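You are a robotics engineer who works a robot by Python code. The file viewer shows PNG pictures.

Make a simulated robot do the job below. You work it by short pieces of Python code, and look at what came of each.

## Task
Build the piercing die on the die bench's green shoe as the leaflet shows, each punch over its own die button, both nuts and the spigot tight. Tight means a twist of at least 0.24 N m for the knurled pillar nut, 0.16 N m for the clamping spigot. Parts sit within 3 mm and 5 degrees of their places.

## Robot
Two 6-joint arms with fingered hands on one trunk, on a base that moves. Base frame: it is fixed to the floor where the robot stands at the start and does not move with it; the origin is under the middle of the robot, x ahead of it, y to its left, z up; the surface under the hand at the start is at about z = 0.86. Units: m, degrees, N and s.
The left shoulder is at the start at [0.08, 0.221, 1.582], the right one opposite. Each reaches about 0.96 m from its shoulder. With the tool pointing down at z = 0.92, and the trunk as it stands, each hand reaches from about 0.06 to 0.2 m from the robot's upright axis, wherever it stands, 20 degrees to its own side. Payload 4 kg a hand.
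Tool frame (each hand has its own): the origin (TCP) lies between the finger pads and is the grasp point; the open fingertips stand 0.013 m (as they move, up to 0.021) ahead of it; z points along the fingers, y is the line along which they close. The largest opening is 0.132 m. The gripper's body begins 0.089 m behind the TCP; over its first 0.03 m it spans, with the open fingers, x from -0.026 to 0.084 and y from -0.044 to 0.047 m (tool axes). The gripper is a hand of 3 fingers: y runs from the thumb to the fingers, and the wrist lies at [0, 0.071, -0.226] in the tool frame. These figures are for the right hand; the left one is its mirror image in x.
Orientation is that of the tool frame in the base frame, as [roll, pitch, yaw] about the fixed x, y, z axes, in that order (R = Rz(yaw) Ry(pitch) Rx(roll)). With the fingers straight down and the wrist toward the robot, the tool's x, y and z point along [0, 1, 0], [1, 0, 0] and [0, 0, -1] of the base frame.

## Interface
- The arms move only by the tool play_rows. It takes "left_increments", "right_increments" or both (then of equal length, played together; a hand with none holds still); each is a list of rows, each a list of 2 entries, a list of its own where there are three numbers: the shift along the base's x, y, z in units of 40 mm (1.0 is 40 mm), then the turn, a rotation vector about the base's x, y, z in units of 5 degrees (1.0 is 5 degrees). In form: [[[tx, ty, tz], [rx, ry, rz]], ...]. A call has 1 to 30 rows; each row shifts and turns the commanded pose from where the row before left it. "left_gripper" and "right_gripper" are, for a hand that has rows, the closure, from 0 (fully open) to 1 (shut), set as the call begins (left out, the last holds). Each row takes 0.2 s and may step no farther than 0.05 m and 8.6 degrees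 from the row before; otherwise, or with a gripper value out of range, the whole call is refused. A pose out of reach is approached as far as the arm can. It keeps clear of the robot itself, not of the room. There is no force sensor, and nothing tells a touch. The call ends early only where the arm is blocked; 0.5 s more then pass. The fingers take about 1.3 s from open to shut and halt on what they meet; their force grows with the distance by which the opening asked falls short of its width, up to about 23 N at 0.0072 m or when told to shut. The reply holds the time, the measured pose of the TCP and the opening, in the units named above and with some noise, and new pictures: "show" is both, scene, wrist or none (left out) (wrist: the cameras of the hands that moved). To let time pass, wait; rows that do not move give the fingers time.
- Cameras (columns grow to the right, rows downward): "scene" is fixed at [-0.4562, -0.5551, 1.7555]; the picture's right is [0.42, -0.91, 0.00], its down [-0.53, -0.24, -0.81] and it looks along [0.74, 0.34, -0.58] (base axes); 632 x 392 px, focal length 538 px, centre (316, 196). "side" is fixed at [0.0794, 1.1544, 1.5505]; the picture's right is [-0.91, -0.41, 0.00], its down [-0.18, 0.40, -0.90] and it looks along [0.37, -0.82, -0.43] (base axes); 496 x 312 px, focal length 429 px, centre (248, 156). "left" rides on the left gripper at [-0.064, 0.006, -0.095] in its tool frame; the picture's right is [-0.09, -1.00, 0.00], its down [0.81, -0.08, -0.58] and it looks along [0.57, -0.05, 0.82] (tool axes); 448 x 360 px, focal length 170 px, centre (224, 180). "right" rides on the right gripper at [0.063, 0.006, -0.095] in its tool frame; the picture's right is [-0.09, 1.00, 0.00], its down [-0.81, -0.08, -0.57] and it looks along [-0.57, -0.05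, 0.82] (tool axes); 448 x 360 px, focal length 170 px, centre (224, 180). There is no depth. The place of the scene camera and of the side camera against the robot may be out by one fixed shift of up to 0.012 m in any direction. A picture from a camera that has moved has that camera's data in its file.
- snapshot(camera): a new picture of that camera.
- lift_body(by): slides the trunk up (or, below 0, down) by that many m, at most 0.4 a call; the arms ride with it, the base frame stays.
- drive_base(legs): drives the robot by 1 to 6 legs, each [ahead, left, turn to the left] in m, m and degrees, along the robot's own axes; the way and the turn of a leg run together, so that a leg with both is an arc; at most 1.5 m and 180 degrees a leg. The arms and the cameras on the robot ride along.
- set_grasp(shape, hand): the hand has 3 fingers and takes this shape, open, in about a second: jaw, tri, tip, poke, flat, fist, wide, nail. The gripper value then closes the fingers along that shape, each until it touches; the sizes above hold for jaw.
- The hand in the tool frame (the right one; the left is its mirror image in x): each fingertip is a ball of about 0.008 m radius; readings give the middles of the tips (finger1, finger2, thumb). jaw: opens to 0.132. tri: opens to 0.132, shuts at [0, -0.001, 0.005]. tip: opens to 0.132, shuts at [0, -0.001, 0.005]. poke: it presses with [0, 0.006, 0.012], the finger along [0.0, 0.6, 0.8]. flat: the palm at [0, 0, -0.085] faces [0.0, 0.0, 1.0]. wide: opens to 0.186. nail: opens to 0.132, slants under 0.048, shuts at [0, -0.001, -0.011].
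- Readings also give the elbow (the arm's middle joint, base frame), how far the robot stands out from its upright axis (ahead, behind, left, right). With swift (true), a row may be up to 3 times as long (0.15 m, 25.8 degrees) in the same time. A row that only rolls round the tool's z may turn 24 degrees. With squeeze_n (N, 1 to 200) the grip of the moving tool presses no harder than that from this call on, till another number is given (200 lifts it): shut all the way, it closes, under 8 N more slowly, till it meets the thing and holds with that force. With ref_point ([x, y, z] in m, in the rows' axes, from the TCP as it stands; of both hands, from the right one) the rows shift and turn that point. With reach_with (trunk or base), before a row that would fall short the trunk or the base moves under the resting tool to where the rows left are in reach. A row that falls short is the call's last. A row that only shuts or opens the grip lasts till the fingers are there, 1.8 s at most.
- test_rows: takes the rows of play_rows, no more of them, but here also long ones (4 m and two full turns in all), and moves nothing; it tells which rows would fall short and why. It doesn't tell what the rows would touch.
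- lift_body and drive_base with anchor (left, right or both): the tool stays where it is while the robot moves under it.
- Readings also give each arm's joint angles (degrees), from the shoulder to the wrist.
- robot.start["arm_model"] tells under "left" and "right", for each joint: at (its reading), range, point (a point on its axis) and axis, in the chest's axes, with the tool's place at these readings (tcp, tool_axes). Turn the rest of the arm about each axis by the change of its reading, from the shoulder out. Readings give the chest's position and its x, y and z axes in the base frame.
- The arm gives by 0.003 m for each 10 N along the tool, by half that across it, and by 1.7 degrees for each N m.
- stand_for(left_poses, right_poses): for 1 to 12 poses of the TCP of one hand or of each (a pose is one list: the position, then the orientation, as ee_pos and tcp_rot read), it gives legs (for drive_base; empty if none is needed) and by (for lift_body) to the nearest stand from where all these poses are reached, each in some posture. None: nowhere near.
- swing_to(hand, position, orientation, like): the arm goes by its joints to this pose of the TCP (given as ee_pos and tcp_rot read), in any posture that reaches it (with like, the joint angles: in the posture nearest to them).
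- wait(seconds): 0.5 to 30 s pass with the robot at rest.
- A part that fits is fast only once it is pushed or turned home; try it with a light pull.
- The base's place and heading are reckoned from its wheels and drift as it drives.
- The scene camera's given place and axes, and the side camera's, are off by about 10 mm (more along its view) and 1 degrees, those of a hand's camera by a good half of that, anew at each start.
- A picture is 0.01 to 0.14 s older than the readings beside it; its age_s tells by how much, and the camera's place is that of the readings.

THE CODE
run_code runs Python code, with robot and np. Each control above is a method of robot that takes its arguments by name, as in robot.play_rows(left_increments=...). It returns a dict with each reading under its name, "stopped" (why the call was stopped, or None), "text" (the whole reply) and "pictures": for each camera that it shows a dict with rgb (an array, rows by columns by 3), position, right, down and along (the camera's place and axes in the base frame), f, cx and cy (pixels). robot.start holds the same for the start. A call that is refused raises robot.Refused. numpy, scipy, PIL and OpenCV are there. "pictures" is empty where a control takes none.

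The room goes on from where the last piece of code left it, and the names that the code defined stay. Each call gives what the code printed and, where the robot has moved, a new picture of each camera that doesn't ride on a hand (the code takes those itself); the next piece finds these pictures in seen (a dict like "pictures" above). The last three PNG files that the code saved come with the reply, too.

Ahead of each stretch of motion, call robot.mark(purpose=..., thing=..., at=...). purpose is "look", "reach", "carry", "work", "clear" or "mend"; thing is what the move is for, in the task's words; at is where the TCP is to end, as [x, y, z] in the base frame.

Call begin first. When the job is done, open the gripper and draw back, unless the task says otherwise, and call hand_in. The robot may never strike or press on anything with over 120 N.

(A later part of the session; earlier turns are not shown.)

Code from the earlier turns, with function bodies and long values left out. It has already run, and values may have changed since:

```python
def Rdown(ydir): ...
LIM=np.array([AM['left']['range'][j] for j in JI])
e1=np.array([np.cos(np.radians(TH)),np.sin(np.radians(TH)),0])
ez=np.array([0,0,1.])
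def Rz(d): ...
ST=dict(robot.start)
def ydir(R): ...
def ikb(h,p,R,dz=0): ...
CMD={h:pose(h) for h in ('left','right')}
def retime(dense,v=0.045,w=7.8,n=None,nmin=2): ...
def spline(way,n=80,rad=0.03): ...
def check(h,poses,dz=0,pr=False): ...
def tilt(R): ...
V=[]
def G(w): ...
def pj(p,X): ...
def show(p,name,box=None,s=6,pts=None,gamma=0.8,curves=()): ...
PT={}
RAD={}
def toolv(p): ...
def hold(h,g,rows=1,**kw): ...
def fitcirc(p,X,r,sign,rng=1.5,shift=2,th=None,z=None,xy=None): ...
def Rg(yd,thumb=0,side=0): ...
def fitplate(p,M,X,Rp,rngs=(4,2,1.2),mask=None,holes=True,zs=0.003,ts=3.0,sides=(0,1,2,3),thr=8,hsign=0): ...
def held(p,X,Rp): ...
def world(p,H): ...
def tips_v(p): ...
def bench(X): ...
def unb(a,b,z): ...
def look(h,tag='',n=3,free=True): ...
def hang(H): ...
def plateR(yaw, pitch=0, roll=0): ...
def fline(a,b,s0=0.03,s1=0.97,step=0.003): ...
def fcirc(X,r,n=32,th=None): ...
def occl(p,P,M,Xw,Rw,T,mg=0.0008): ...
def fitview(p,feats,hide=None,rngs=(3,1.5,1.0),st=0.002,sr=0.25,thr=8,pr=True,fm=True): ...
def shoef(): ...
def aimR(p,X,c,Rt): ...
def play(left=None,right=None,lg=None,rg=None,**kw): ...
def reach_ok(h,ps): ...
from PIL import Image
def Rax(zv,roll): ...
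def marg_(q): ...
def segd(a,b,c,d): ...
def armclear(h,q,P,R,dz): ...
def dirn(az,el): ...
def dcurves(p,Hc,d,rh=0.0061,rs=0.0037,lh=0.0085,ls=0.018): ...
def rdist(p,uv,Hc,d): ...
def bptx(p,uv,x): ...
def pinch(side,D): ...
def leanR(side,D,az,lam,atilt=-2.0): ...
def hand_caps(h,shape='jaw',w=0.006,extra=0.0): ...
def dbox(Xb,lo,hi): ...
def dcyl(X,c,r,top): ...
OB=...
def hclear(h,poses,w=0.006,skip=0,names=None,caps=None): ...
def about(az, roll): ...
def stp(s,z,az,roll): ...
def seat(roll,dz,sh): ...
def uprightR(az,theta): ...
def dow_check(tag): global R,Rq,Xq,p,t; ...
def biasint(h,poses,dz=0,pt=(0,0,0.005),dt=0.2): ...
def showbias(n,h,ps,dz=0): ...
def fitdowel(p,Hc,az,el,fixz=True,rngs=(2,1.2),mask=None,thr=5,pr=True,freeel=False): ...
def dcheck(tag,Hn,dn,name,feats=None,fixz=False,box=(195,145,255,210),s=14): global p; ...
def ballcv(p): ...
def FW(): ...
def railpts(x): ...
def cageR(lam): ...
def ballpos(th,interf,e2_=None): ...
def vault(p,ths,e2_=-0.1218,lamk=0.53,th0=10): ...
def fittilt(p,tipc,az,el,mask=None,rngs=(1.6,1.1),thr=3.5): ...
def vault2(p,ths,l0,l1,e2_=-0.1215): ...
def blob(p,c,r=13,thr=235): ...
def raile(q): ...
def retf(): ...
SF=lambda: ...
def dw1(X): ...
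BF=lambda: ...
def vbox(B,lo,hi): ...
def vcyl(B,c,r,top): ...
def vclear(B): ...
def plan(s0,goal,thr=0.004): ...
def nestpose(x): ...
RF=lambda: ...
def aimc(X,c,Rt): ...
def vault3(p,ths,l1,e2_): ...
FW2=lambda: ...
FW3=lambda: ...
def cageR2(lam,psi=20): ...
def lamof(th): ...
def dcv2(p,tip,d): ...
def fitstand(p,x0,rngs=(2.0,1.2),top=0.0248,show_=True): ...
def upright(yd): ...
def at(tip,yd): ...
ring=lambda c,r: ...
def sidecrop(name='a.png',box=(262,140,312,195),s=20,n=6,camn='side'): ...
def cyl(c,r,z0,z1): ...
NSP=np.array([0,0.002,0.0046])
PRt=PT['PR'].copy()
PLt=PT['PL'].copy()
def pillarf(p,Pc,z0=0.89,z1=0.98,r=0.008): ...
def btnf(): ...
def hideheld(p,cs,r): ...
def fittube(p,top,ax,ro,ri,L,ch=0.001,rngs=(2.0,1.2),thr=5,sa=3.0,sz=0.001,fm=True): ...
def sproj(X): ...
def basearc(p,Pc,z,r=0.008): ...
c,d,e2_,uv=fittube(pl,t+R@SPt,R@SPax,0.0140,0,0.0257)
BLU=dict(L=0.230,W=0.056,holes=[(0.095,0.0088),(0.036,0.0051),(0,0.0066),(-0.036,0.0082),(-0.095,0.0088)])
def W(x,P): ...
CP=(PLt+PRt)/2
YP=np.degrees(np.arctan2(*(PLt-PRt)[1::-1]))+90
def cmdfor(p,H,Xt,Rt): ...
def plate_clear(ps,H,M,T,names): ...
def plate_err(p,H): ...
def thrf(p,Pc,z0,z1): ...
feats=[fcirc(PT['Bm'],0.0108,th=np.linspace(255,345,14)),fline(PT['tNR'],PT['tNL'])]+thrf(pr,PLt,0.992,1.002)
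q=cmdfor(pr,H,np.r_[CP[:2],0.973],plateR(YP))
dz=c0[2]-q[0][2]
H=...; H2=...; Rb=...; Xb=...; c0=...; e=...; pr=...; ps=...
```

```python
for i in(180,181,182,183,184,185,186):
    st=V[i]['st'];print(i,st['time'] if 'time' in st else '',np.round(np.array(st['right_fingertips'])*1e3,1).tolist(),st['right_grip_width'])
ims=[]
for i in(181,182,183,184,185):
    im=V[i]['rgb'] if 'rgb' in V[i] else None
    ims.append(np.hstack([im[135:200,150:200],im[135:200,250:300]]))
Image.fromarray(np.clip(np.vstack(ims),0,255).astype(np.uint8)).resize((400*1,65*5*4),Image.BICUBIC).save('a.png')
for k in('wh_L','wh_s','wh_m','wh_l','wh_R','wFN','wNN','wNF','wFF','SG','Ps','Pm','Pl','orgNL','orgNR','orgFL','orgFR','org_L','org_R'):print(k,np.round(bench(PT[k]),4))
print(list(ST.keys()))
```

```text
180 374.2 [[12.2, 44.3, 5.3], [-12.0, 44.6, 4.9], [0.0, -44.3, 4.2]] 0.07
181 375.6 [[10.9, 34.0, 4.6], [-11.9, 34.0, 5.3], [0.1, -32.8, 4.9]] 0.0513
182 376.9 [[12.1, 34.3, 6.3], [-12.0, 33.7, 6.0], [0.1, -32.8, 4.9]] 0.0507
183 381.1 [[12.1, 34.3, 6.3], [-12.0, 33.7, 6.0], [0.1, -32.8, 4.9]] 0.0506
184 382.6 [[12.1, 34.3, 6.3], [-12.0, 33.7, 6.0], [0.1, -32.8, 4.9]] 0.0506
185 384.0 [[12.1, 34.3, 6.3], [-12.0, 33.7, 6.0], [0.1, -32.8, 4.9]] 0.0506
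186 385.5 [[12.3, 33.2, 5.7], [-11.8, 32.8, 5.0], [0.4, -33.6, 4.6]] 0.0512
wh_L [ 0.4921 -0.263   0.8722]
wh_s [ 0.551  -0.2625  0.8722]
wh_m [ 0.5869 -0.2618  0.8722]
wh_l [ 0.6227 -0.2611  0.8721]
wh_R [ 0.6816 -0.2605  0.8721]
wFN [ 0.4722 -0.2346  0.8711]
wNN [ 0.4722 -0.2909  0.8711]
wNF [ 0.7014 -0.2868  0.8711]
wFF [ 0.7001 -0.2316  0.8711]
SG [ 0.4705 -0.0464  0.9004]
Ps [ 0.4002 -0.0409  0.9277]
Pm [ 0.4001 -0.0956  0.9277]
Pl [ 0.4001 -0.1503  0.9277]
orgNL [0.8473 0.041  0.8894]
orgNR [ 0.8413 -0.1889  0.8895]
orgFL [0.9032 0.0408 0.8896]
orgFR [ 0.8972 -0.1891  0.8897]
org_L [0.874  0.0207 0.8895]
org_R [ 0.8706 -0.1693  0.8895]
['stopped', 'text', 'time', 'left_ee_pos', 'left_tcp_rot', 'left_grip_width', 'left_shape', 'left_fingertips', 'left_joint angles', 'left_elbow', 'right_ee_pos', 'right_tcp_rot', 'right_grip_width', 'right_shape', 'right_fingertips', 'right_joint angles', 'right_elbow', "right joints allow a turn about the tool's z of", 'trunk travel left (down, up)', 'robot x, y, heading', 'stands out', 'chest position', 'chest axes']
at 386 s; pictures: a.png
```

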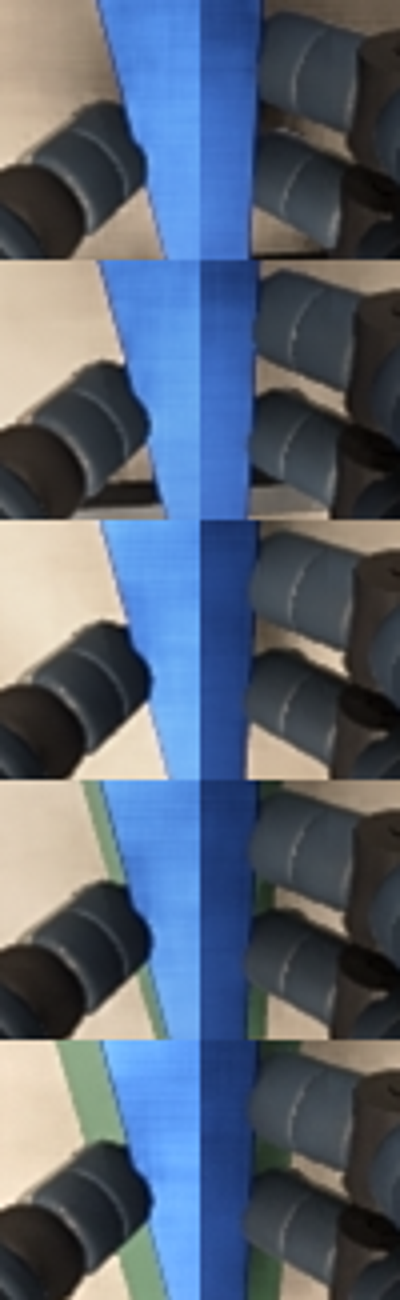

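```python
for v in V[:100]:
    st=v['st'];h=v['h'];t,R=toolv(v)
    print(v['i'],v.get('tag'),h[0],st['time'],np.round(bench(t),4),'yd %.0f tilt %.0f'%(ydir(R),tilt(R)),st[h+'_shape'],st[h+'_grip_width'])
```

```text
0 start l 0.0 [0.5328 0.6242 1.1313] yd -2 tilt 29 jaw 0.1321
1 start r 0.0 [0.6702 0.1362 1.1287] yd -0 tilt 0 jaw 0.1318
2  l 4.0 [0.4764 0.6105 1.0883] yd 75 tilt 25 jaw 0.0898
3  r 4.0 [0.6931 0.0063 1.0959] yd 74 tilt 22 jaw 0.0904
4  l 7.0 [0.4051 0.5803 1.0625] yd 150 tilt 0 jaw 0.0387
5  r 7.0 [ 0.6801 -0.1937  1.1126] yd 148 tilt 0 jaw 0.0802
6 over bs l 8.5 [0.4107 0.5859 0.9276] yd 152 tilt 0 jaw 0.0363
7 at bs l 9.9 [0.4113 0.5836 0.8891] yd 152 tilt 0 jaw 0.0363
8 grip bs l 12.0 [0.4112 0.5844 0.8891] yd 152 tilt 0 jaw 0.0095
9 above shoe l 17.3 [0.4669 0.2208 1.0443] yd 124 tilt 0 jaw 0.0095
10 over Hs l 19.0 [0.4647 0.2146 0.9224] yd 124 tilt 0 jaw 0.0089
11 in Hs l 20.5 [0.4643 0.2137 0.8991] yd 124 tilt 0 jaw 0.0089
12 released bs l 22.6 [0.4637 0.2139 0.898 ] yd 124 tilt 0 jaw 0.0329
13 over bm l 26.8 [0.4049 0.5459 0.9182] yd 152 tilt 0 jaw 0.0403
14 grip bm l 29.6 [0.4051 0.544  0.8887] yd 152 tilt 0 jaw 0.0148
15 over Hm l 35.0 [0.4659 0.1765 0.9213] yd 141 tilt 0 jaw 0.015
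16 in Hm l 36.6 [0.4655 0.1786 0.8998] yd 141 tilt 0 jaw 0.015
17 released bm l 37.8 [0.4654 0.1785 0.8998] yd 141 tilt 0 jaw 0.0368
18 over bl l 41.4 [0.4157 0.4801 0.9185] yd 152 tilt 0 jaw 0.0431
19 grip bl l 44.6 [0.4169 0.4782 0.8885] yd 152 tilt 0 jaw 0.0194
20 over Hl l 49.4 [0.4659 0.1419 0.9205] yd 140 tilt 0 jaw 0.0188
21 in Hl l 50.9 [0.4649 0.1427 0.8991] yd 140 tilt 0 jaw 0.0188
22 released bl l 52.6 [0.4646 0.1428 0.8985] yd 140 tilt 0 jaw 0.036
23 above blk r 57.5 [ 0.7924 -0.2263  1.0351] yd 154 tilt 2 jaw 0.0778
24 over blk r 59.5 [ 0.7921 -0.2255  0.93  ] yd 154 tilt 2 jaw 0.0778
25 over sp2 l 59.5 [0.4958 0.4919 0.9811] yd 120 tilt 0 jaw 0.0453
26 at blk r 61.6 [ 0.7918 -0.2275  0.875 ] yd 154 tilt 2 jaw 0.0688
27 grip blk r 63.8 [ 0.7921 -0.2279  0.8746] yd 154 tilt 2 jaw 0.0517
28 lift blk r 65.8 [ 0.7917 -0.2276  0.9095] yd 154 tilt 2 jaw 0.0
29 nail r 68.5 [ 0.7913 -0.2273  0.9091] yd 154 tilt 2 nail 0.0669
30 light grip r 73.0 [ 0.7915 -0.2292  0.8723] yd 154 tilt 2 nail 0.0002
31 light grip r 81.2 [ 0.7923 -0.2288  0.874 ] yd 154 tilt 1 jaw 0.053
32 pressed r 82.1 [ 0.7938 -0.2296  0.8737] yd 154 tilt 1 jaw 0.053
33 pressed+sq r 82.7 [ 0.7939 -0.2296  0.8733] yd 154 tilt 1 jaw 0.0524
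34 pressed2 r 83.7 [ 0.7943 -0.2288  0.8739] yd 154 tilt 2 jaw 0.0524
35 lifted r 85.3 [ 0.791  -0.2289  0.8847] yd 153 tilt 2 jaw 0.0257
36 after slip r 85.3 [ 0.7911 -0.2289  0.8846] yd 153 tilt 2 jaw 0.0257
37 grip3 r 91.1 [ 0.7957 -0.2297  0.8743] yd 154 tilt 1 jaw 0.052
38 step r 91.9 [ 0.7931 -0.2287  0.8745] yd 154 tilt 1 jaw 0.0518
39 step r 92.5 [ 0.7921 -0.229   0.8745] yd 154 tilt 1 jaw 0.0518
40 step r 93.3 [ 0.7943 -0.2286  0.8803] yd 154 tilt 1 jaw 0.0459
41 step r 93.9 [ 0.7937 -0.2283  0.8807] yd 154 tilt 1 jaw 0.045
42 down r 95.5 [ 0.7918 -0.2292  0.8809] yd 153 tilt 2 jaw 0.0674
43 grip4 r 98.7 [ 0.7944 -0.2289  0.8744] yd 154 tilt 1 jaw 0.0531
44 step r 99.3 [ 0.7946 -0.2293  0.8752] yd 154 tilt 2 jaw 0.0527
45 step r 99.9 [ 0.7932 -0.2293  0.8765] yd 153 tilt 2 jaw 0.0519
46 step r 100.4 [ 0.7916 -0.2296  0.8773] yd 154 tilt 2 jaw 0.0512
47 wait r 101.4 [ 0.7927 -0.2289  0.8813] yd 153 tilt 2 jaw 0.0448
48 wait r 102.4 [ 0.7921 -0.2288  0.8815] yd 153 tilt 2 jaw 0.0433
49 lengthwise r 108.5 [ 0.7948 -0.2058  0.9152] yd 65 tilt 0 jaw 0.1077
50 in hole r 110.1 [ 0.7953 -0.2046  0.8732] yd 65 tilt 0 jaw 0.1077
51 thumbhole closed r 111.0 [ 0.7957 -0.2042  0.8738] yd 65 tilt 0 jaw 0.0943
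52 again r 111.0 [ 0.7957 -0.2042  0.8738] yd 65 tilt 0 jaw 0.0943
53 tilted r 113.1 [ 0.7944 -0.1943  0.8828] yd 65 tilt 6 jaw 0.0939
54 on rail r 114.5 [ 0.7944 -0.1691  0.8827] yd 66 tilt 5 jaw 0.0939
55 regrip hover r 119.2 [ 0.7894 -0.1987  0.8964] yd 154 tilt 5 jaw 0.0618
56 regrip down r 121.1 [ 0.7888 -0.197   0.8755] yd 154 tilt 5 jaw 0.0618
57 regrip closed r 122.0 [ 0.7892 -0.1976  0.8752] yd 154 tilt 5 jaw 0.0518
58 lifted r 123.6 [ 0.7903 -0.1963  0.8936] yd 154 tilt 2 jaw 0.0514
59 lifted2 r 123.6 [ 0.7903 -0.1963  0.8936] yd 154 tilt 2 jaw 0.0514
60 lifted3 r 124.6 [ 0.7903 -0.1965  0.8936] yd 154 tilt 2 jaw 0.0514
61 up r 127.1 [ 0.7898 -0.1961  1.0242] yd 154 tilt 2 jaw 0.039
62 after drop r 127.1 [ 0.7899 -0.1964  1.0239] yd 154 tilt 2 jaw 0.039
63 regrip2 hover r 128.5 [ 0.7946 -0.1939  0.9065] yd 150 tilt 5 jaw 0.0627
64 regrip2 down r 129.8 [ 0.7942 -0.1918  0.876 ] yd 150 tilt 5 jaw 0.0627
65 closed2 r 131.1 [ 0.7941 -0.1913  0.8761] yd 150 tilt 5 jaw 0.051
66 lifted2 r 132.6 [ 0.7942 -0.1911  0.8994] yd 150 tilt 5 jaw 0.051
67 ret hover r 136.9 [0.4638 0.1819 0.9179] yd 163 tilt 0 jaw 0.0509
68 ret low r 137.9 [0.465  0.1807 0.9062] yd 163 tilt 0 jaw 0.0509
69 ret in r 139.0 [0.4645 0.1812 0.8992] yd 163 tilt 0 jaw 0.0507
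70 ret released r 140.7 [0.4645 0.1812 0.8992] yd 163 tilt 0 jaw 0.0671
71 block a r 143.2 [ 0.4148 -0.0293  1.0362] yd 146 tilt 0 jaw 0.0656
72 over dowel1 r 145.1 [ 0.4007 -0.2046  0.9562] yd 138 tilt 0 jaw 0.0297
73 at dowel1 r 146.1 [ 0.403  -0.2048  0.9227] yd 138 tilt 1 jaw 0.0188
74 at dowel1 low r 147.4 [ 0.4035 -0.2075  0.9061] yd 131 tilt 1 jaw 0.0188
75 dowel1 grip r 148.8 [ 0.4037 -0.2069  0.9053] yd 131 tilt 1 jaw 0.0058
76 dowel1 lifted r 150.6 [ 0.4034 -0.2066  0.9375] yd 131 tilt 1 jaw 0.0
77 nail hover r 159.1 [ 0.4033 -0.2071  0.9188] yd 131 tilt 1 nail 0.0243
78 nail hover b r 159.1 [ 0.4033 -0.2071  0.9188] yd 131 tilt 1 nail 0.0243
79 nail down r 160.4 [ 0.4029 -0.2066  0.8897] yd 131 tilt 0 nail 0.0251
80 nail shut r 162.0 [ 0.4033 -0.2061  0.8885] yd 131 tilt 0 nail 0.006
81 nail lift r 163.2 [ 0.4029 -0.2064  0.9001] yd 131 tilt 1 nail 0.0052
82 dowel1 out r 164.8 [ 0.4025 -0.2062  0.9488] yd 131 tilt 1 nail 0.0048
83 dowel1 hover r 168.4 [0.4668 0.2417 0.9231] yd 163 tilt 2 nail 0.0
84 search l 168.4 [0.4965 0.4929 0.9806] yd 120 tilt 0 jaw 0.0453
85 fallen dowel r 181.4 [ 0.4616 -0.0273  0.9867] yd 137 tilt 1 nail 0.0236
86 after trunk r 183.6 [ 0.4624 -0.0268  0.9856] yd 137 tilt 1 nail 0.0236
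87 dowel2 hover r 185.8 [ 0.403  -0.2599  0.9091] yd 106 tilt 1 nail 0.0236
88 dowel2 down r 186.9 [ 0.4017 -0.263   0.8896] yd 106 tilt 1 nail 0.0236
89 dowel2 shut r 188.4 [ 0.4004 -0.2635  0.8889] yd 106 tilt 1 nail 0.0029
90 dowel2 pushed r 190.6 [ 0.4008 -0.2541  0.9047] yd 106 tilt 1 nail 0.0
91 dowel2 lying r 190.6 [ 0.4008 -0.2541  0.9047] yd 106 tilt 1 nail 0.0
92 dowel2 lying r 191.9 [ 0.4012 -0.2546  0.9322] yd 106 tilt 1 nail 0.0394
93 lean pre r 199.1 [ 0.4122 -0.2774  0.9139] yd 28 tilt 57 jaw 0.0174
94 lean at r 200.5 [ 0.4019 -0.2635  0.9086] yd 28 tilt 57 jaw 0.0174
95 lean pinch r 202.1 [ 0.4011 -0.2632  0.9079] yd 28 tilt 57 jaw 0.0096
96 lean at end r 204.1 [ 0.412  -0.2825  0.9073] yd 65 tilt 57 jaw 0.0088
97 lean seated r 205.3 [ 0.4118 -0.2852  0.904 ] yd 66 tilt 58 jaw 0.0072
98 dowel2 hover r 209.6 [0.4662 0.2403 0.9224] yd 170 tilt 21 jaw 0.0056
99 over lying dowel2 r 213.5 [ 0.4484 -0.1666  0.9186] yd 69 tilt 0 jaw 0.0184
at 386 s; pictures: none, as the robot has not moved
```

```python
print(LIM,ST['trunk travel left (down, up)'])
def mg(h,p,R,dz=0):
    q=ikb(h,p,R,dz);return None if q is None else (int(np.minimum(q-LIM[:,0],LIM[:,1]-q).min()),int(np.minimum(q-LIM[:,0],LIM[:,1]-q).argmin()))
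cases=[('white74',unb(0.587,-0.262,0.875),74),('white45',unb(0.57,-0.2,0.875),45),('white15',unb(0.56,-0.13,0.875),15),('front',unb(0.565,-0.07,0.875),-17),('rails',unb(0.65,-0.07,0.88),-17),('mid',unb(0.55,0.05,1.03),-17),('shoeHi',unb(0.4646,0.18,1.03),-17),('shoeLo',unb(0.4646,0.18,0.972),-17),('white254',unb(0.587,-0.262,0.875),254),('w210',unb(0.57,-0.2,0.875),210),('w190',unb(0.57,-0.15,0.875),190),('front163',unb(0.565,-0.07,0.875),163)]
for nm,P,yd in cases:print(nm,[mg('right',P,Rdown(yd),dz) for dz in(0,-0.08,-0.16,-0.24,-0.32)])
```

```text
[[-107.  107.]
 [ -66.  124.]
 [   2.  147.]
 [-164.  164.]
 [-115.  115.]
 [-172.  172.]] [-0.833, 0.007]
white74 [(37, 4), (25, 4), (15, 4), (6, 4), (-2, 4)]
white45 [(17, 4), (4, 4), (-6, 4), (-15, 4), (-23, 4)]
white15 [(6, 4), (-9, 4), (-22, 4), (-33, 4), (-43, 4)]
front [(8, 4), (-9, 4), (-22, 4), (-34, 4), (-45, 4)]
rails [None, (4, 4), (-14, 4), (-27, 4), (-38, 4)]
mid [(-15, 4), (-27, 4), (-36, 4), (-44, 4), (-48, 4)]
shoeHi [(-7, 4), (-18, 4), (-26, 4), (-33, 4), (-37, 4)]
shoeLo [(1, 4), (-10, 4), (-20, 4), (-29, 4), (-34, 4)]
white254 [(26, 4), (14, 4), (4, 4), (-5, 4), (-13, 4)]
w210 [(55, 4), (44, 4), (33, 4), (22, 4), (10, 4)]
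w190 [(29, 5), (23, 5), (18, 5), (14, 5), (10, 5)]
front163 [(20, 5), (15, 5), (11, 5), (8, 5), (5, 5)]
at 386 s; pictures: none, as the robot has not moved
```

```python
robot.mark(purpose='clear',thing='blue stripper plate',at=[0.58,0.0,0.97])
hold('right',G(0.068),squeeze_n=200)
pr=look('right','blue_rel')
fitview(pr,shoef()[:3],rngs=(2,1.2,1))
Xb,Rb,e=fitplate(pr,BLU,np.r_[CP[:2],0.917],plateR(YP),ts=2,zs=0.003,rngs=(3,2,1));plate_err(pr,held(pr,Xb,Rb))
pl=look('left','spr2hov')
X2,r2,rms2,e2_=fitcirc(pl,PT['spr2'],0.0082,0);print(X2,r2,rms2,PT['spr2'])
X3,r3,rms3,e3_=fitcirc(pl,PT['spr2'],0.0145,0);print(X3,r3,rms3)
show(pl,'a.png',(170,100,290,210),8,pts=np.r_[e2_,e3_],gamma=0.7)
def box3(c,yaw,hw,hl,z0,z1):
    A=plateR(yaw)[:2,:2];c=np.array(c[:2])
    def f(X):
        l=np.abs(A.T@(X[:2]-c))-[hw,hl];q=np.r_[l,max(X[2]-z1,z0-X[2])];return np.linalg.norm(np.maximum(q,0))+min(q.max(),0)
    return f
OB['blue']=box3(CP,YP,0.028,0.115,0.909,0.9175)
for k in('sp1','sp2'):OB.pop(k)
c0,R0=CMD['right'];WHc=np.r_[PT['wh_m'][:2],0.8712]
wayR=[(c0+[0,0,0.035],R0),(unb(0.54,0.17,0.975),R0),(unb(0.585,0.06,0.975),Rdown(140)),(unb(0.60,-0.15,0.96),Rdown(95)),(WHc+[0,0,0.05],Rdown(74))]
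psR=retime(spline([CMD['right']]+wayR,rad=0.04),0.045,7.8)
print(len(psR),reach_ok('right',psR),check('right',psR),hclear('right',psR,w=0.068))
```

```text
right t=386.7 pos [0.4956 0.0373 0.9213] err mm [-1.4 -1.8  1.2] deg [-0.17 -0.27 -0.24] w 0.068 q [ -38.7   11.3   73.1  -35.6  -64.6 -115.3] chest z 1.5791
view 187 right tool [0.4957 0.0373 0.9212] ydir 163.55 tilt 1.22 off cmd mm [-1.26 -1.79  1.09] deg [-0.15 -0.24 -0.27]
fitview d mm [ 0.1   0.54 -1.  ] +- [0.53 0.81 0.2 ] deg [ 0.04  0.   -0.06] | per feat (n,mean,med): [(60, -0.01, 0.12), (46, 0.01, 0.18), (23, -0.06, 0.13)]
plate [0.4975 0.0379 0.9159] yaw 163.29 tilt about e1,e2 (deg) [0.45 0.87] n 329 med 0.16
plate-pillars mm [0.82 0.07] top z 0.9159 dyaw 0.07 left up 0.45 far up -0.87
view 188 left tool [0.5957 0.2906 0.9351] ydir 127.96 tilt 1.32 off cmd mm [-0.16 -0.95  0.51] deg [-0.16  0.05 -0.03]
[0.5944 0.2924 0.9078] 0.008531450183736577 0.13741652719001204 [0.5946 0.2932 0.9078]
[0.5946 0.293  0.9078] 0.014125866264497655 0.362668251754575
16 True 29.537942450307725 {'blue': (np.float64(11.5), 36), 'PR': (np.float64(24.1), 56)}
at 387 s; pictures: scene, side, a.png
```

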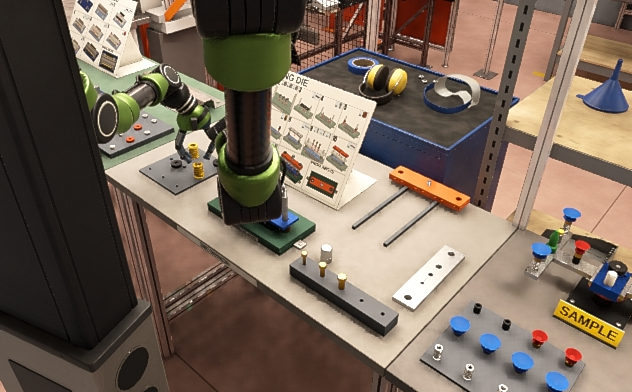

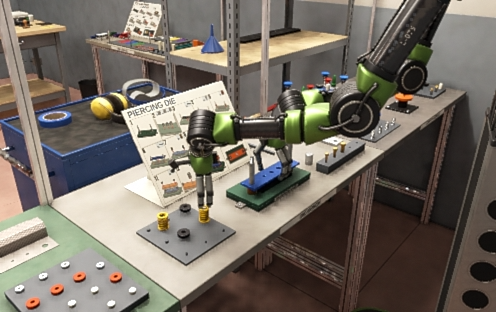

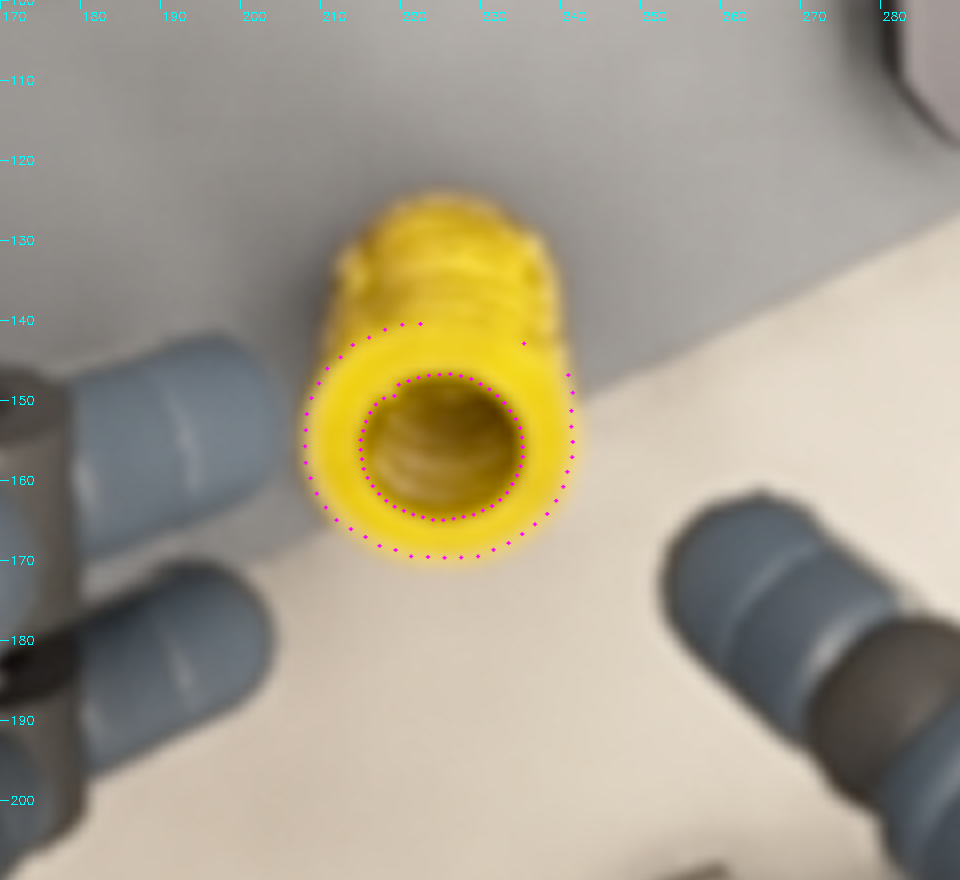

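```python
Rs=Rg(128,1.4)
g=aimR(pl,np.r_[(X2[:2]+X3[:2])/2,0.896],NSP+[0.0015,0,0],Rs)
psL=retime(spline([CMD['left'],(g[0]+[0,0,0.02],g[1]),g]),0.012,7.8,n=6);psL=[CMD['left']]*(len(psR)-len(psL))+psL
robot.mark(purpose='reach',thing='yellow spring',at=[float(x) for x in g[0]])
play(left=psL,right=psR)
robot.mark(purpose='carry',thing='yellow spring',at=[float(PRt[0]),float(PRt[1]),0.952])
hold('left',1.0,squeeze_n=10)
pl=look('left','spr2grip');t,R=toolv(pl)
X2,r2,rms2,e2_=fitcirc(pl,X2,0.0084,0,shift=4);print(X2,r2,rms2)
SPt=R.T@(X2-t);SPax=R.T@(-ez);SPb=SPt+0.042*SPax;print('in tool',np.round(SPt*1e3,1),[np.round(R.T@(c_-t)*1e3,1) for c_ in tips_v(pl)])
show(pl,'a.png',(170,120,290,230),8,pts=e2_,gamma=0.7)
c0,R0=CMD['left'];off=c0-t;dy=-10
hv=(PRt+[0,0,0.012]-Rz(dy)@R@SPb+off,Rz(dy)@R0)
way=[(c0+[0,0,0.07],R0),(np.r_[c0[:2]*0.72+hv[0][:2]*0.28,1.06],Rz(dy*0.4)@R0),(hv[0]+[0.012,0.03,0.012],hv[1]),hv]
ps=[(c0+[0,0,0.005],R0)]+retime(spline([CMD['left']]+way,rad=0.04),0.04,7.8)
print(len(ps),reach_ok('left',ps),check('left',ps+[(hv[0]-[0,0,0.11],hv[1])]),hclear('left',ps[3:],w=0.025,names=['PL','PR','leaf','spr1']),min(OB['PL'](a+b@SPb) for a,b in ps))
```

```text
left t=390.7 pos [0.5957 0.2919 0.9011] err mm [-1.5 -1.   1.1] deg [-0.22  0.13 -0.13] w 0.0332 q [ 14.5  20.1  57.4  39.1 -65.7 100.6] chest z 1.5795
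right t=390.7 pos [ 0.4856 -0.4232  0.9209] err mm [-0.7 -3.1 -0.3] deg [-0.25 -0.14 -0.2 ] w 0.0681 q [ 17.5  10.5  74.  -40.4 -84.6 -87.2] chest z 1.5795
left t=392.0 pos [0.5956 0.2918 0.9008] err mm [-1.6 -1.1  0.8] deg [-0.22  0.13 -0.13] w 0.0214 q [ 14.5  20.1  57.4  39.  -65.7 100.6] chest z 1.5795
view 189 left tool [0.5969 0.2917 0.9002] ydir 127.97 tilt 1.37 off cmd mm [-0.26 -1.15  0.16] deg [-0.26  0.12 -0.06]
[0.5939 0.2927 0.9078] 0.008478148563050533 0.13117054782707152
in tool [ 1.8  2.8 -7.5] [array([-11.9,  17.9,   5.9]), array([12.5, 20.1,  5. ]), array([  0.1, -18. ,   4.2])]
15 True 23.11535882409561 {} 0.022615055106696043
at 392 s; pictures: scene, side, a.png
```

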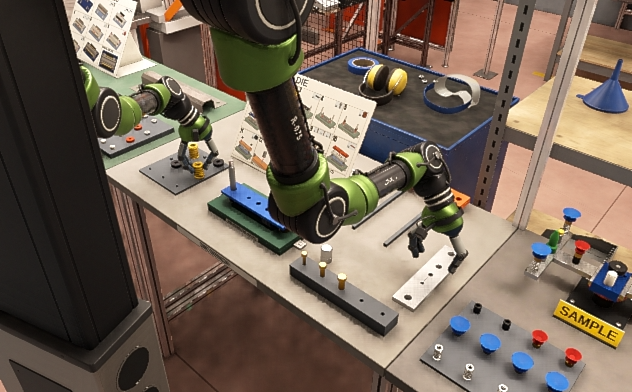

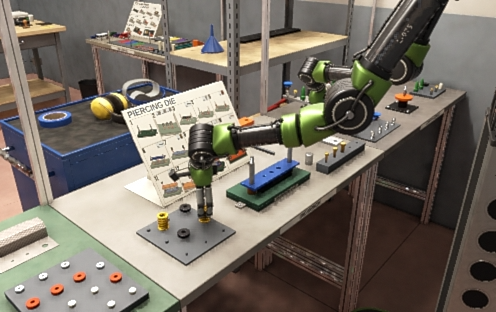

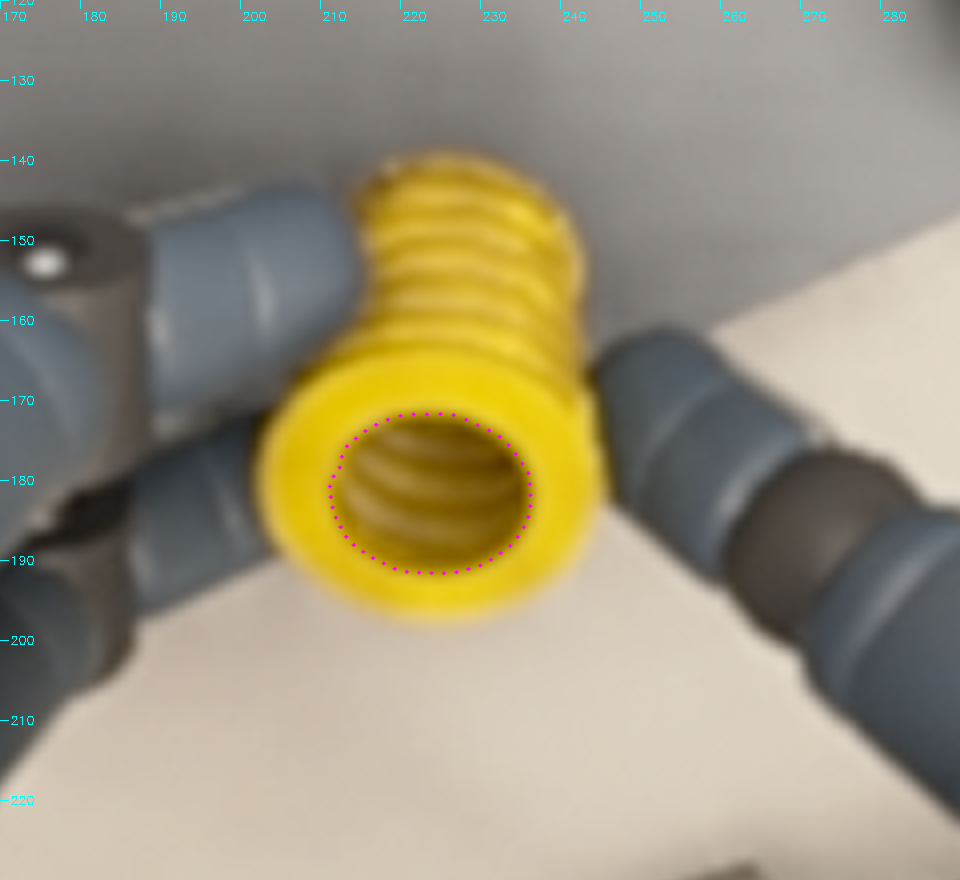

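```python
print(ST['right_elbow'])
play(left=ps)
def bluef():
    Xq=np.r_[CP[:2],0.9163]+0.0004*e1;Rq=plateR(YP)
    return [fcirc(Xq+y*Rq[:,1],r) for y,r in BLU['holes'][1:4]]
def over_pillar(tag,Pc,L,ro,ri):
    global pl,t,R,c,d
    pl=look('left',tag);t,R=toolv(pl)
    hide=hideheld(pl,[t+R@(SPt+s*SPax) for s in np.linspace(0.002,L-0.002,4)],ro+0.0015)
    hb=lambda P,uv:hide(P,uv)|(occl(pl,P,BLU,np.r_[CP[:2],0.9165],plateR(YP),0.008)&(P[:,2]<0.9))
    e=fitview(pl,shoef()+pillarf(pl,Pc,0.922,0.975),hide=hb,rngs=(1.6,1.2,1.0),st=0.0012);t,R=toolv(pl)
    c,d,e2_,uv=fittube(pl,t+R@SPt,R@SPax,ro,ri,L,ch=0.0005,sa=1.5,sz=0.0005)
    print('in tool',np.round(R.T@(c-t)*1e3,1),np.round(R.T@d,3),'top - pillar',np.round((c-Pc)*1e3,1),'bottom - pillar',np.round((c+L*d-Pc)*1e3,1))
    show(pl,'a.png',(185,100,265,205),10,pts=np.r_[e,e2_],gamma=0.7,curves=[pj(pl,ring(np.r_[Pc[:2],0.983],0.006)),pj(pl,ring(np.r_[Pc[:2],0.9165],0.008))])
over_pillar('spr2overPR',PRt,0.042,0.0145,0.0085)
A=sidecrop('b.png',(272,105,308,165),s=14,n=8)
```

```text
[0.1768, -0.2499, 1.2164]
left t=396.2 pos [ 0.4724 -0.0561  1.0517] err mm [ 0.  -3.2  1.2] deg [-0.05 -0.09 -0.33] w 0.0202 q [-31.2   6.9 100.7  19.5 -74.  149.1] chest z 1.5797
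view 190 left tool [ 0.4729 -0.0555  1.0504] ydir 117.75 tilt 1.42 off cmd mm [ 0.51 -2.6  -0.12] deg [-0.04 -0.12 -0.29]
fitview d mm [-0.22  0.82  0.55] +- [0.74 0.62 0.46] deg [ 0.02 -0.03  0.  ] | per feat (n,mean,med): [(44, 0.04, 0.12), (70, -0.01, 0.01), (24, 0.04, 0.1), (16, 0.04, 0.25), (13, -0.08, 0.13)]
tube top [ 0.4704 -0.0536  1.0589] axis [ 0.005 -0.002 -1.   ] [(11, 0.02), (18, -0.15), (17, -0.02), (10, -0.59)]
in tool [ 1.6  2.2 -7.9] [ 0.001 -0.029  1.   ] top - pillar [ 1.  -1.1 54.6] bottom - pillar [ 1.2 -1.2 12.6]
at 396 s; pictures: scene, side, a.png, b.png
```

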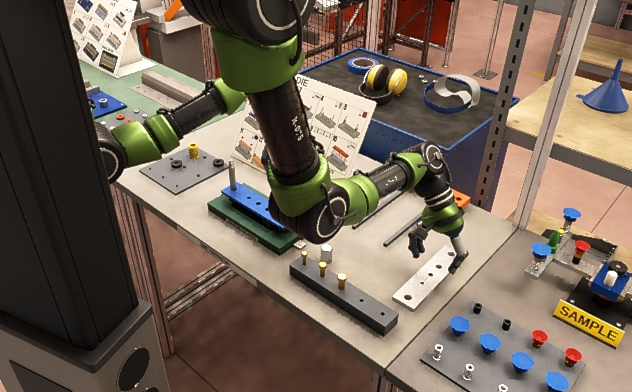

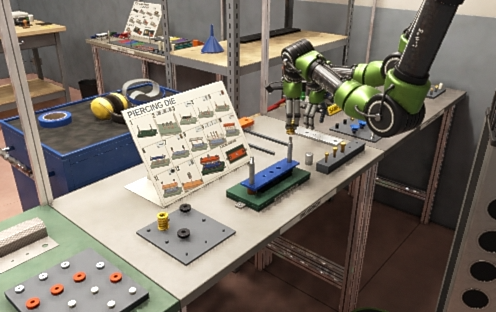

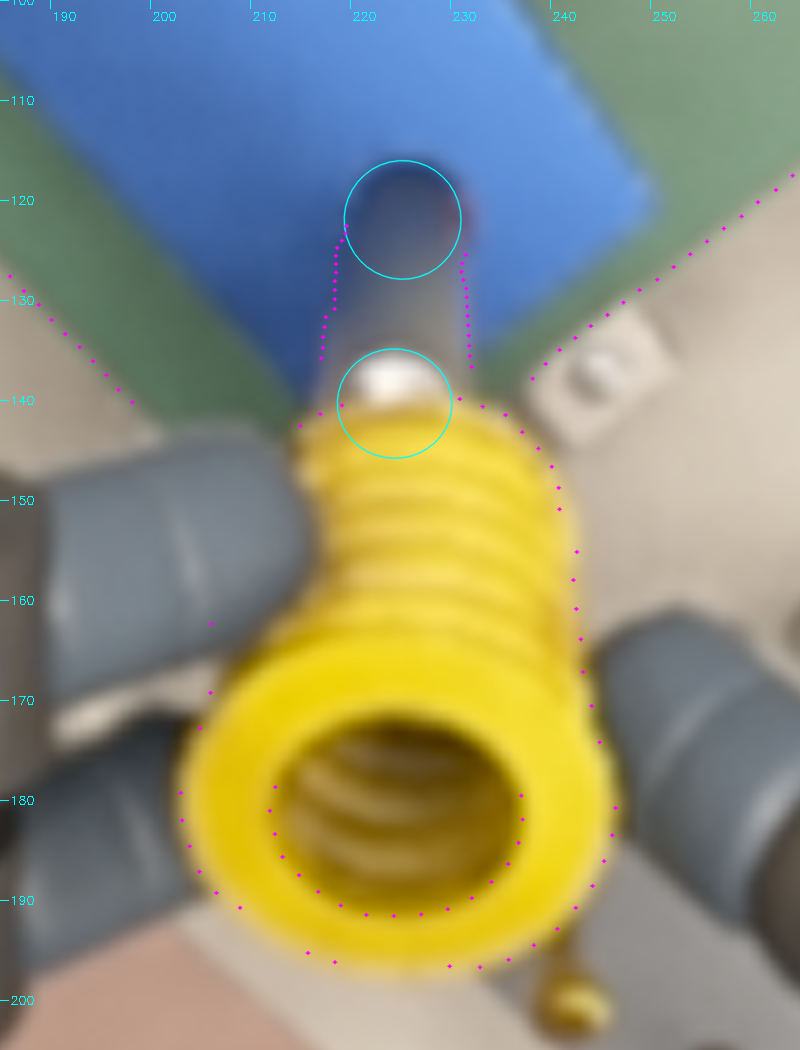

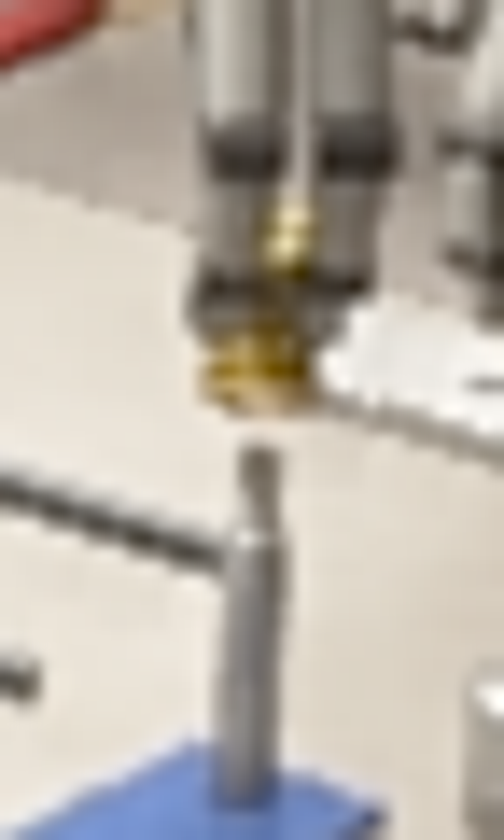

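```python
def thread_spring(Pc,tag):
    global pl,t,R,SPt
    SPt=R.T@(c-t);err=(c+0.03*d-Pc)*[1,1,0];zb=(c+0.042*d)[2]
    c0,R0=CMD['left']
    ps=[(c0-err+[0,0,-z],R0) for z in(0.008,0.018,0.027,0.033,0.038,0.045)]
    assert reach_ok('left',ps);play(left=ps)
    pl=look('left',tag,n=1);t,R=toolv(pl)
    c2,d2,e2_,uv=fittube(pl,t+R@SPt,R@SPax,0.0145,0,0.042,ch=0.0005,sa=1.5)
    slip=(R.T@(c2-t)-SPt)[2];sag=t[2]-CMD['left'][0][2];print('slip',slip,'sag',sag)
    show(pl,'a.png',(185,105,265,205),8,pts=e2_,gamma=0.7)
    if abs(slip)<0.002 and sag<0.0028:
        c1,R0=CMD['left']
        ps=retime(spline([CMD['left'],(np.r_[c1[:2],c0[2]-(zb-0.9172)],R0)]),0.022,7.8)
        assert reach_ok('left',ps);play(left=ps)
        robot.mark(purpose='clear',thing='yellow spring',at=[float(c1[0]+0.02),float(c1[1]+0.03),1.03])
        hold('left',G(0.035),squeeze_n=200)
        pl=look('left',tag+'rel');show(pl,'b.png',(165,105,285,225),7,gamma=0.7)
        fittube(pl,np.r_[Pc[:2],0.9585],-ez,0.0145,0,0.042,ch=0.0005,sz=0.003,sa=1)
thread_spring(PRt,'spr2on')
```

```text
left t=397.9 pos [ 0.471  -0.0531  1.0073] err mm [-0.3 -1.4  1.8] deg [-0.1  -0.01 -0.33] w 0.0202 q [-31.1   5.7  94.7  20.4 -67.3 146.4] chest z 1.5797
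view 191 left tool [ 0.4718 -0.0532  1.0064] ydir 117.78 tilt 1.44 off cmd mm [ 0.52 -1.43  0.94] deg [-0.05 -0.03 -0.25]
tube top [ 0.4695 -0.0524  1.0143] axis [ 0.003 -0.001 -1.   ] [(16, 0.01), (23, -0.06), (8, -0.14)]
slip 6.64746541257661e-05 sag 0.0009380003855341545
left t=399.2 pos [ 0.4716 -0.0527  0.9537] err mm [ 0.3 -1.   2.9] deg [-0.1  -0.01 -0.33] w 0.0201 q [-31.1   5.8  85.5  22.  -58.8 142.8] chest z 1.5797
left t=400.4 pos [ 0.4714 -0.0526  0.9538] err mm [ 0.1 -0.9  3. ] deg [-0.05 -0.09 -0.33] w 0.0342 q [-31.1   5.8  85.5  22.  -58.8 142.7] chest z 1.5797
view 192 left tool [ 0.4717 -0.0529  0.9525] ydir 117.80 tilt 1.39 off cmd mm [ 0.49 -1.19  1.69] deg [-0.08 -0.09 -0.24]
tube top [ 0.4695 -0.0523  0.9588] axis [-0.004 -0.008 -1.   ] [(18, 0.05), (14, -0.04), (14, 0.08)]
at 400 s; pictures: scene, side, a.png, b.png
```

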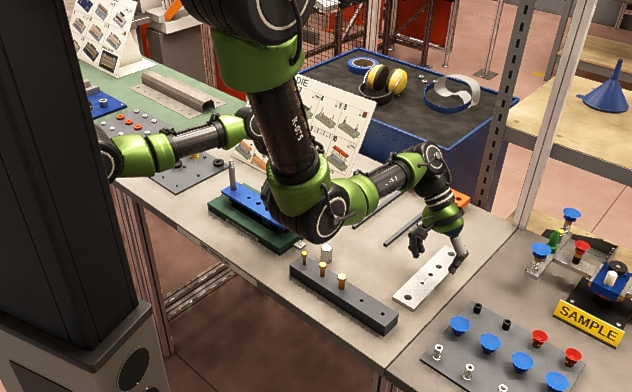

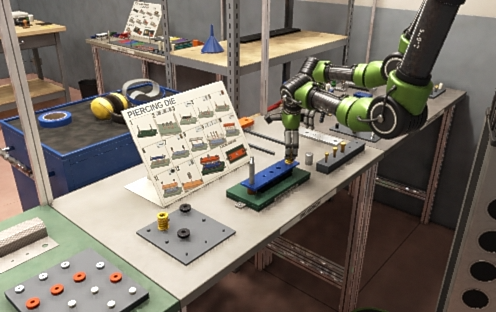

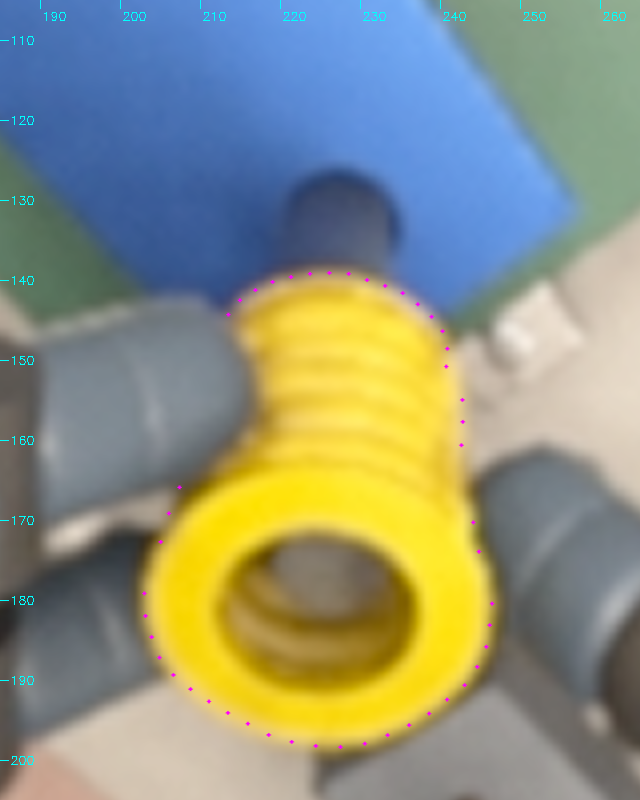

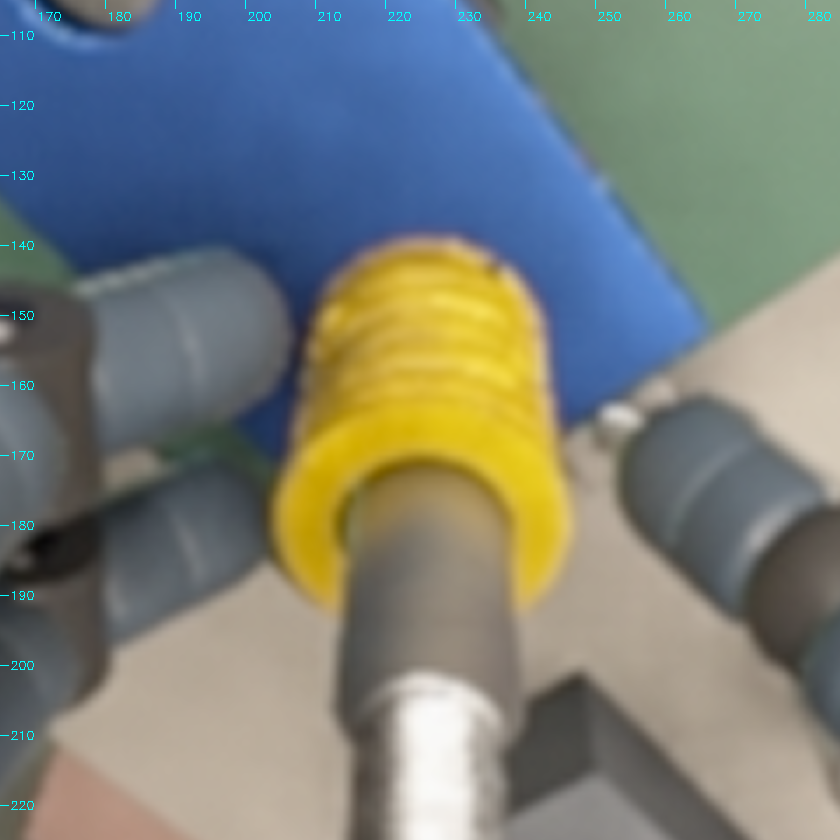

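```python
OB['spr2']=cyl(PRt,0.0147,0.9165,0.9588)
c0,R0=CMD['left'];Rs=Rg(160,1.4)
g1=np.r_[PT['spr1'][:2],0.896]-Rs@NSP
print([(yd,mg('left',g1,Rg(yd,1.4))) for yd in(150,155,160,165,170)])
way=[(c0+[0.002,0.001,0.045],R0),(c0+[0.025,0.014,0.082],R0),(np.array([0.56,0.13,1.045]),Rg(135,1.4)),(np.array([0.655,0.335,0.99]),Rg(157,1.4)),(g1+[0,0,0.05],Rs),(g1+[0,0,0.024],Rs)]
ps=retime(spline([CMD['left']]+way,rad=0.03),0.045,7.8)
print(len(ps),check('left',ps+[(g1,Rs)]),hclear('left',ps,w=0.035,names=['PL','PR','leaf','spr1','spr2','nut2','nut1']))
assert reach_ok('left',ps+[(g1,Rs)])
robot.mark(purpose='reach',thing='yellow spring',at=[float(x) for x in g1])
play(left=ps)
pl=look('left','spr1hov')
X2,r2,rms2,e2_=fitcirc(pl,PT['spr1'],0.0084,0,shift=3);print(X2,r2,rms2,PT['spr1'])
show(pl,'a.png',(150,90,300,220),6,pts=e2_,gamma=0.7)
```

```text
[(150, None), (155, None), (160, None), (165, None), (170, None)]
15 -50 {'spr2': (np.float64(3.7), 36), 'spr1': (np.float64(8.8), 0), 'PR': (np.float64(9.3), 0), 'PL': (np.float64(27.1), 0)}
left t=404.0 pos [0.6802 0.3675 0.9245] err mm [ 1.4 -0.4 -0. ] deg [-0.16 -0.15  0.  ] w 0.0345 q [ 17.7  35.5  36.   33.7 -44.3 123.5] chest z 1.5797
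view 193 left tool [0.6801 0.3679 0.9237] ydir 160.00 tilt 1.18 off cmd mm [ 1.27 -0.01 -0.89] deg [-0.22 -0.16  0.  ]
[0.6777 0.3691 0.9077] 0.008397373494628995 0.08383551679370238 [0.6768 0.3687 0.9077]
at 404 s; pictures: scene, side, a.png
```

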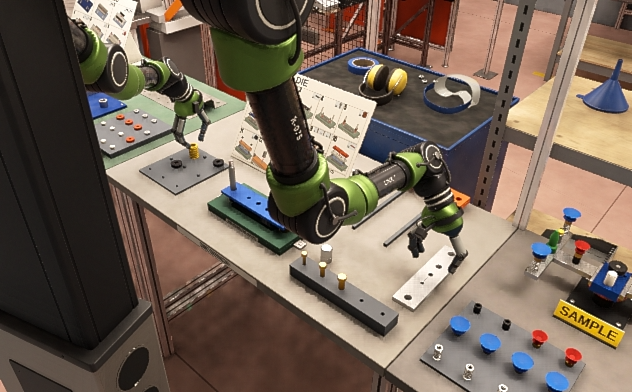

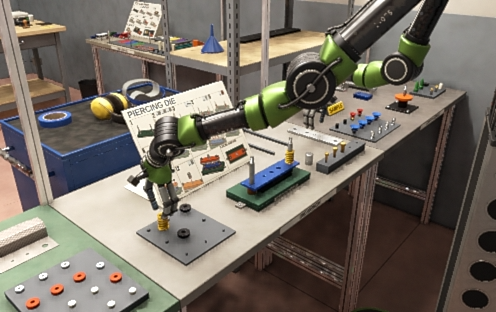

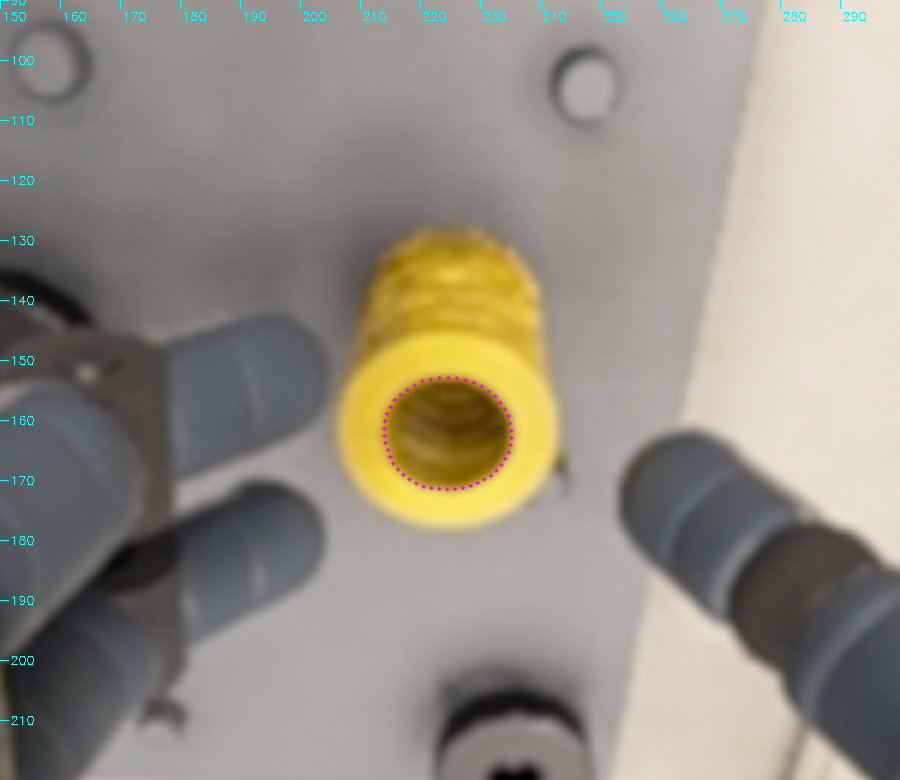

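```python
g=aimR(pl,np.r_[X2[:2],0.897],NSP+[0.0012,0,0],Rs);c0=CMD['left'][0]
ps=[((c0+g[0])/2+[0,0,0.001],g[1]),(g[0]+[0,0,0.003],g[1]),g];assert reach_ok('left',ps);play(left=ps)
robot.mark(purpose='carry',thing='yellow spring',at=[float(PLt[0]),float(PLt[1]),0.953])
hold('left',1.0,squeeze_n=10)
pl=look('left','spr1grip');t,R=toolv(pl)
X2,r2,rms2,e2_=fitcirc(pl,X2,0.0084,0,shift=4);print(X2,r2,rms2)
SPt=R.T@(X2-t);SPax=R.T@(-ez);SPb=SPt+0.042*SPax;print('in tool',np.round(SPt*1e3,1),[np.round(R.T@(c_-t)*1e3,1) for c_ in tips_v(pl)])
c0,R0=CMD['left'];off=c0-t;dy=-16
hv=(PLt+[0,0,0.012]-Rz(dy)@R@SPb+off,Rz(dy)@R0)
way=[(c0+[0,0,0.06],R0),(np.r_[c0[:2]*0.55+hv[0][:2]*0.45,1.055],Rz(dy*0.5)@R0),(hv[0]+[0.02,0.028,0.012],hv[1]),hv]
ps=[(c0+[0,0,0.005],R0)]+retime(spline([CMD['left']]+way,rad=0.04),0.04,7.8)
print(len(ps),hclear('left',ps[3:],w=0.025,names=['PL','PR','leaf']),min(OB['PL'](a+b@SPb) for a,b in ps))
assert reach_ok('left',ps) and 0.017<ST['left_grip_width']<0.028 and rms2<0.3
play(left=ps)
over_pillar('spr1overPL',PLt,0.042,0.0145,0.0085)
```

```text
left t=405.4 pos [0.6816 0.3697 0.9014] err mm [ 2.8  0.2 -1. ] deg [ 0.07  0.05 -0.1 ] w 0.0345 q [ 17.6  43.7  16.2  41.6 -34.9 112.7] chest z 1.5797
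left t=407.2 pos [0.6816 0.3696 0.9011] err mm [ 2.8  0.1 -1.3] deg [ 0.07  0.05 -0.1 ] w 0.0212 q [ 17.6  43.7  16.2  41.6 -34.9 112.8] chest z 1.5797
view 194 left tool [0.6815 0.3697 0.9006] ydir 159.96 tilt 1.65 off cmd mm [ 2.73  0.18 -1.87] deg [-0.01  0.02 -0.04]
[0.6787 0.3691 0.9077] 0.008496824207359173 0.12359010157082538
in tool [ 1.5  2.7 -7.1] [array([-11.7,  17.8,   5.4]), array([12.5, 18.3,  5.2]), array([  0.6, -17.9,   4.1])]
12 {} 0.014107178840854884
left t=410.0 pos [0.5242 0.1282 1.0536] err mm [ 0.  -0.1  0.7] deg [ 0.02 -0.05 -0.2 ] w 0.0201 q [ -8.1   2.9 106.   17.5 -74.4 152.3] chest z 1.581
view 195 left tool [0.5242 0.1279 1.0534] ydir 143.87 tilt 1.64 off cmd mm [ 0.02 -0.43  0.48] deg [ 0.07 -0.06 -0.13]
fitview d mm [0.84 0.02 0.33] +- [0.48 0.52 0.6 ] deg [-0.04  0.08 -0.03] | per feat (n,mean,med): [(50, -0.03, 0.11), (37, -0.03, 0.11), (18, -0.01, 0.02), (14, 0.01, 0.06), (16, 0.0, 0.14), (15, -0.05, 0.22)]
tube top [0.5219 0.128  1.061 ] axis [ 0.003 -0.038 -0.999] [(13, 0.04), (23, -0.14), (17, -0.01), (12, -0.05)]
in tool [ 1.6  2.7 -7.1] [ 0.032 -0.054  0.998] top - pillar [-2.2 -0.7 56.7] bottom - pillar [-2.  -2.3 14.8]
at 410 s; pictures: scene, side, a.png
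```

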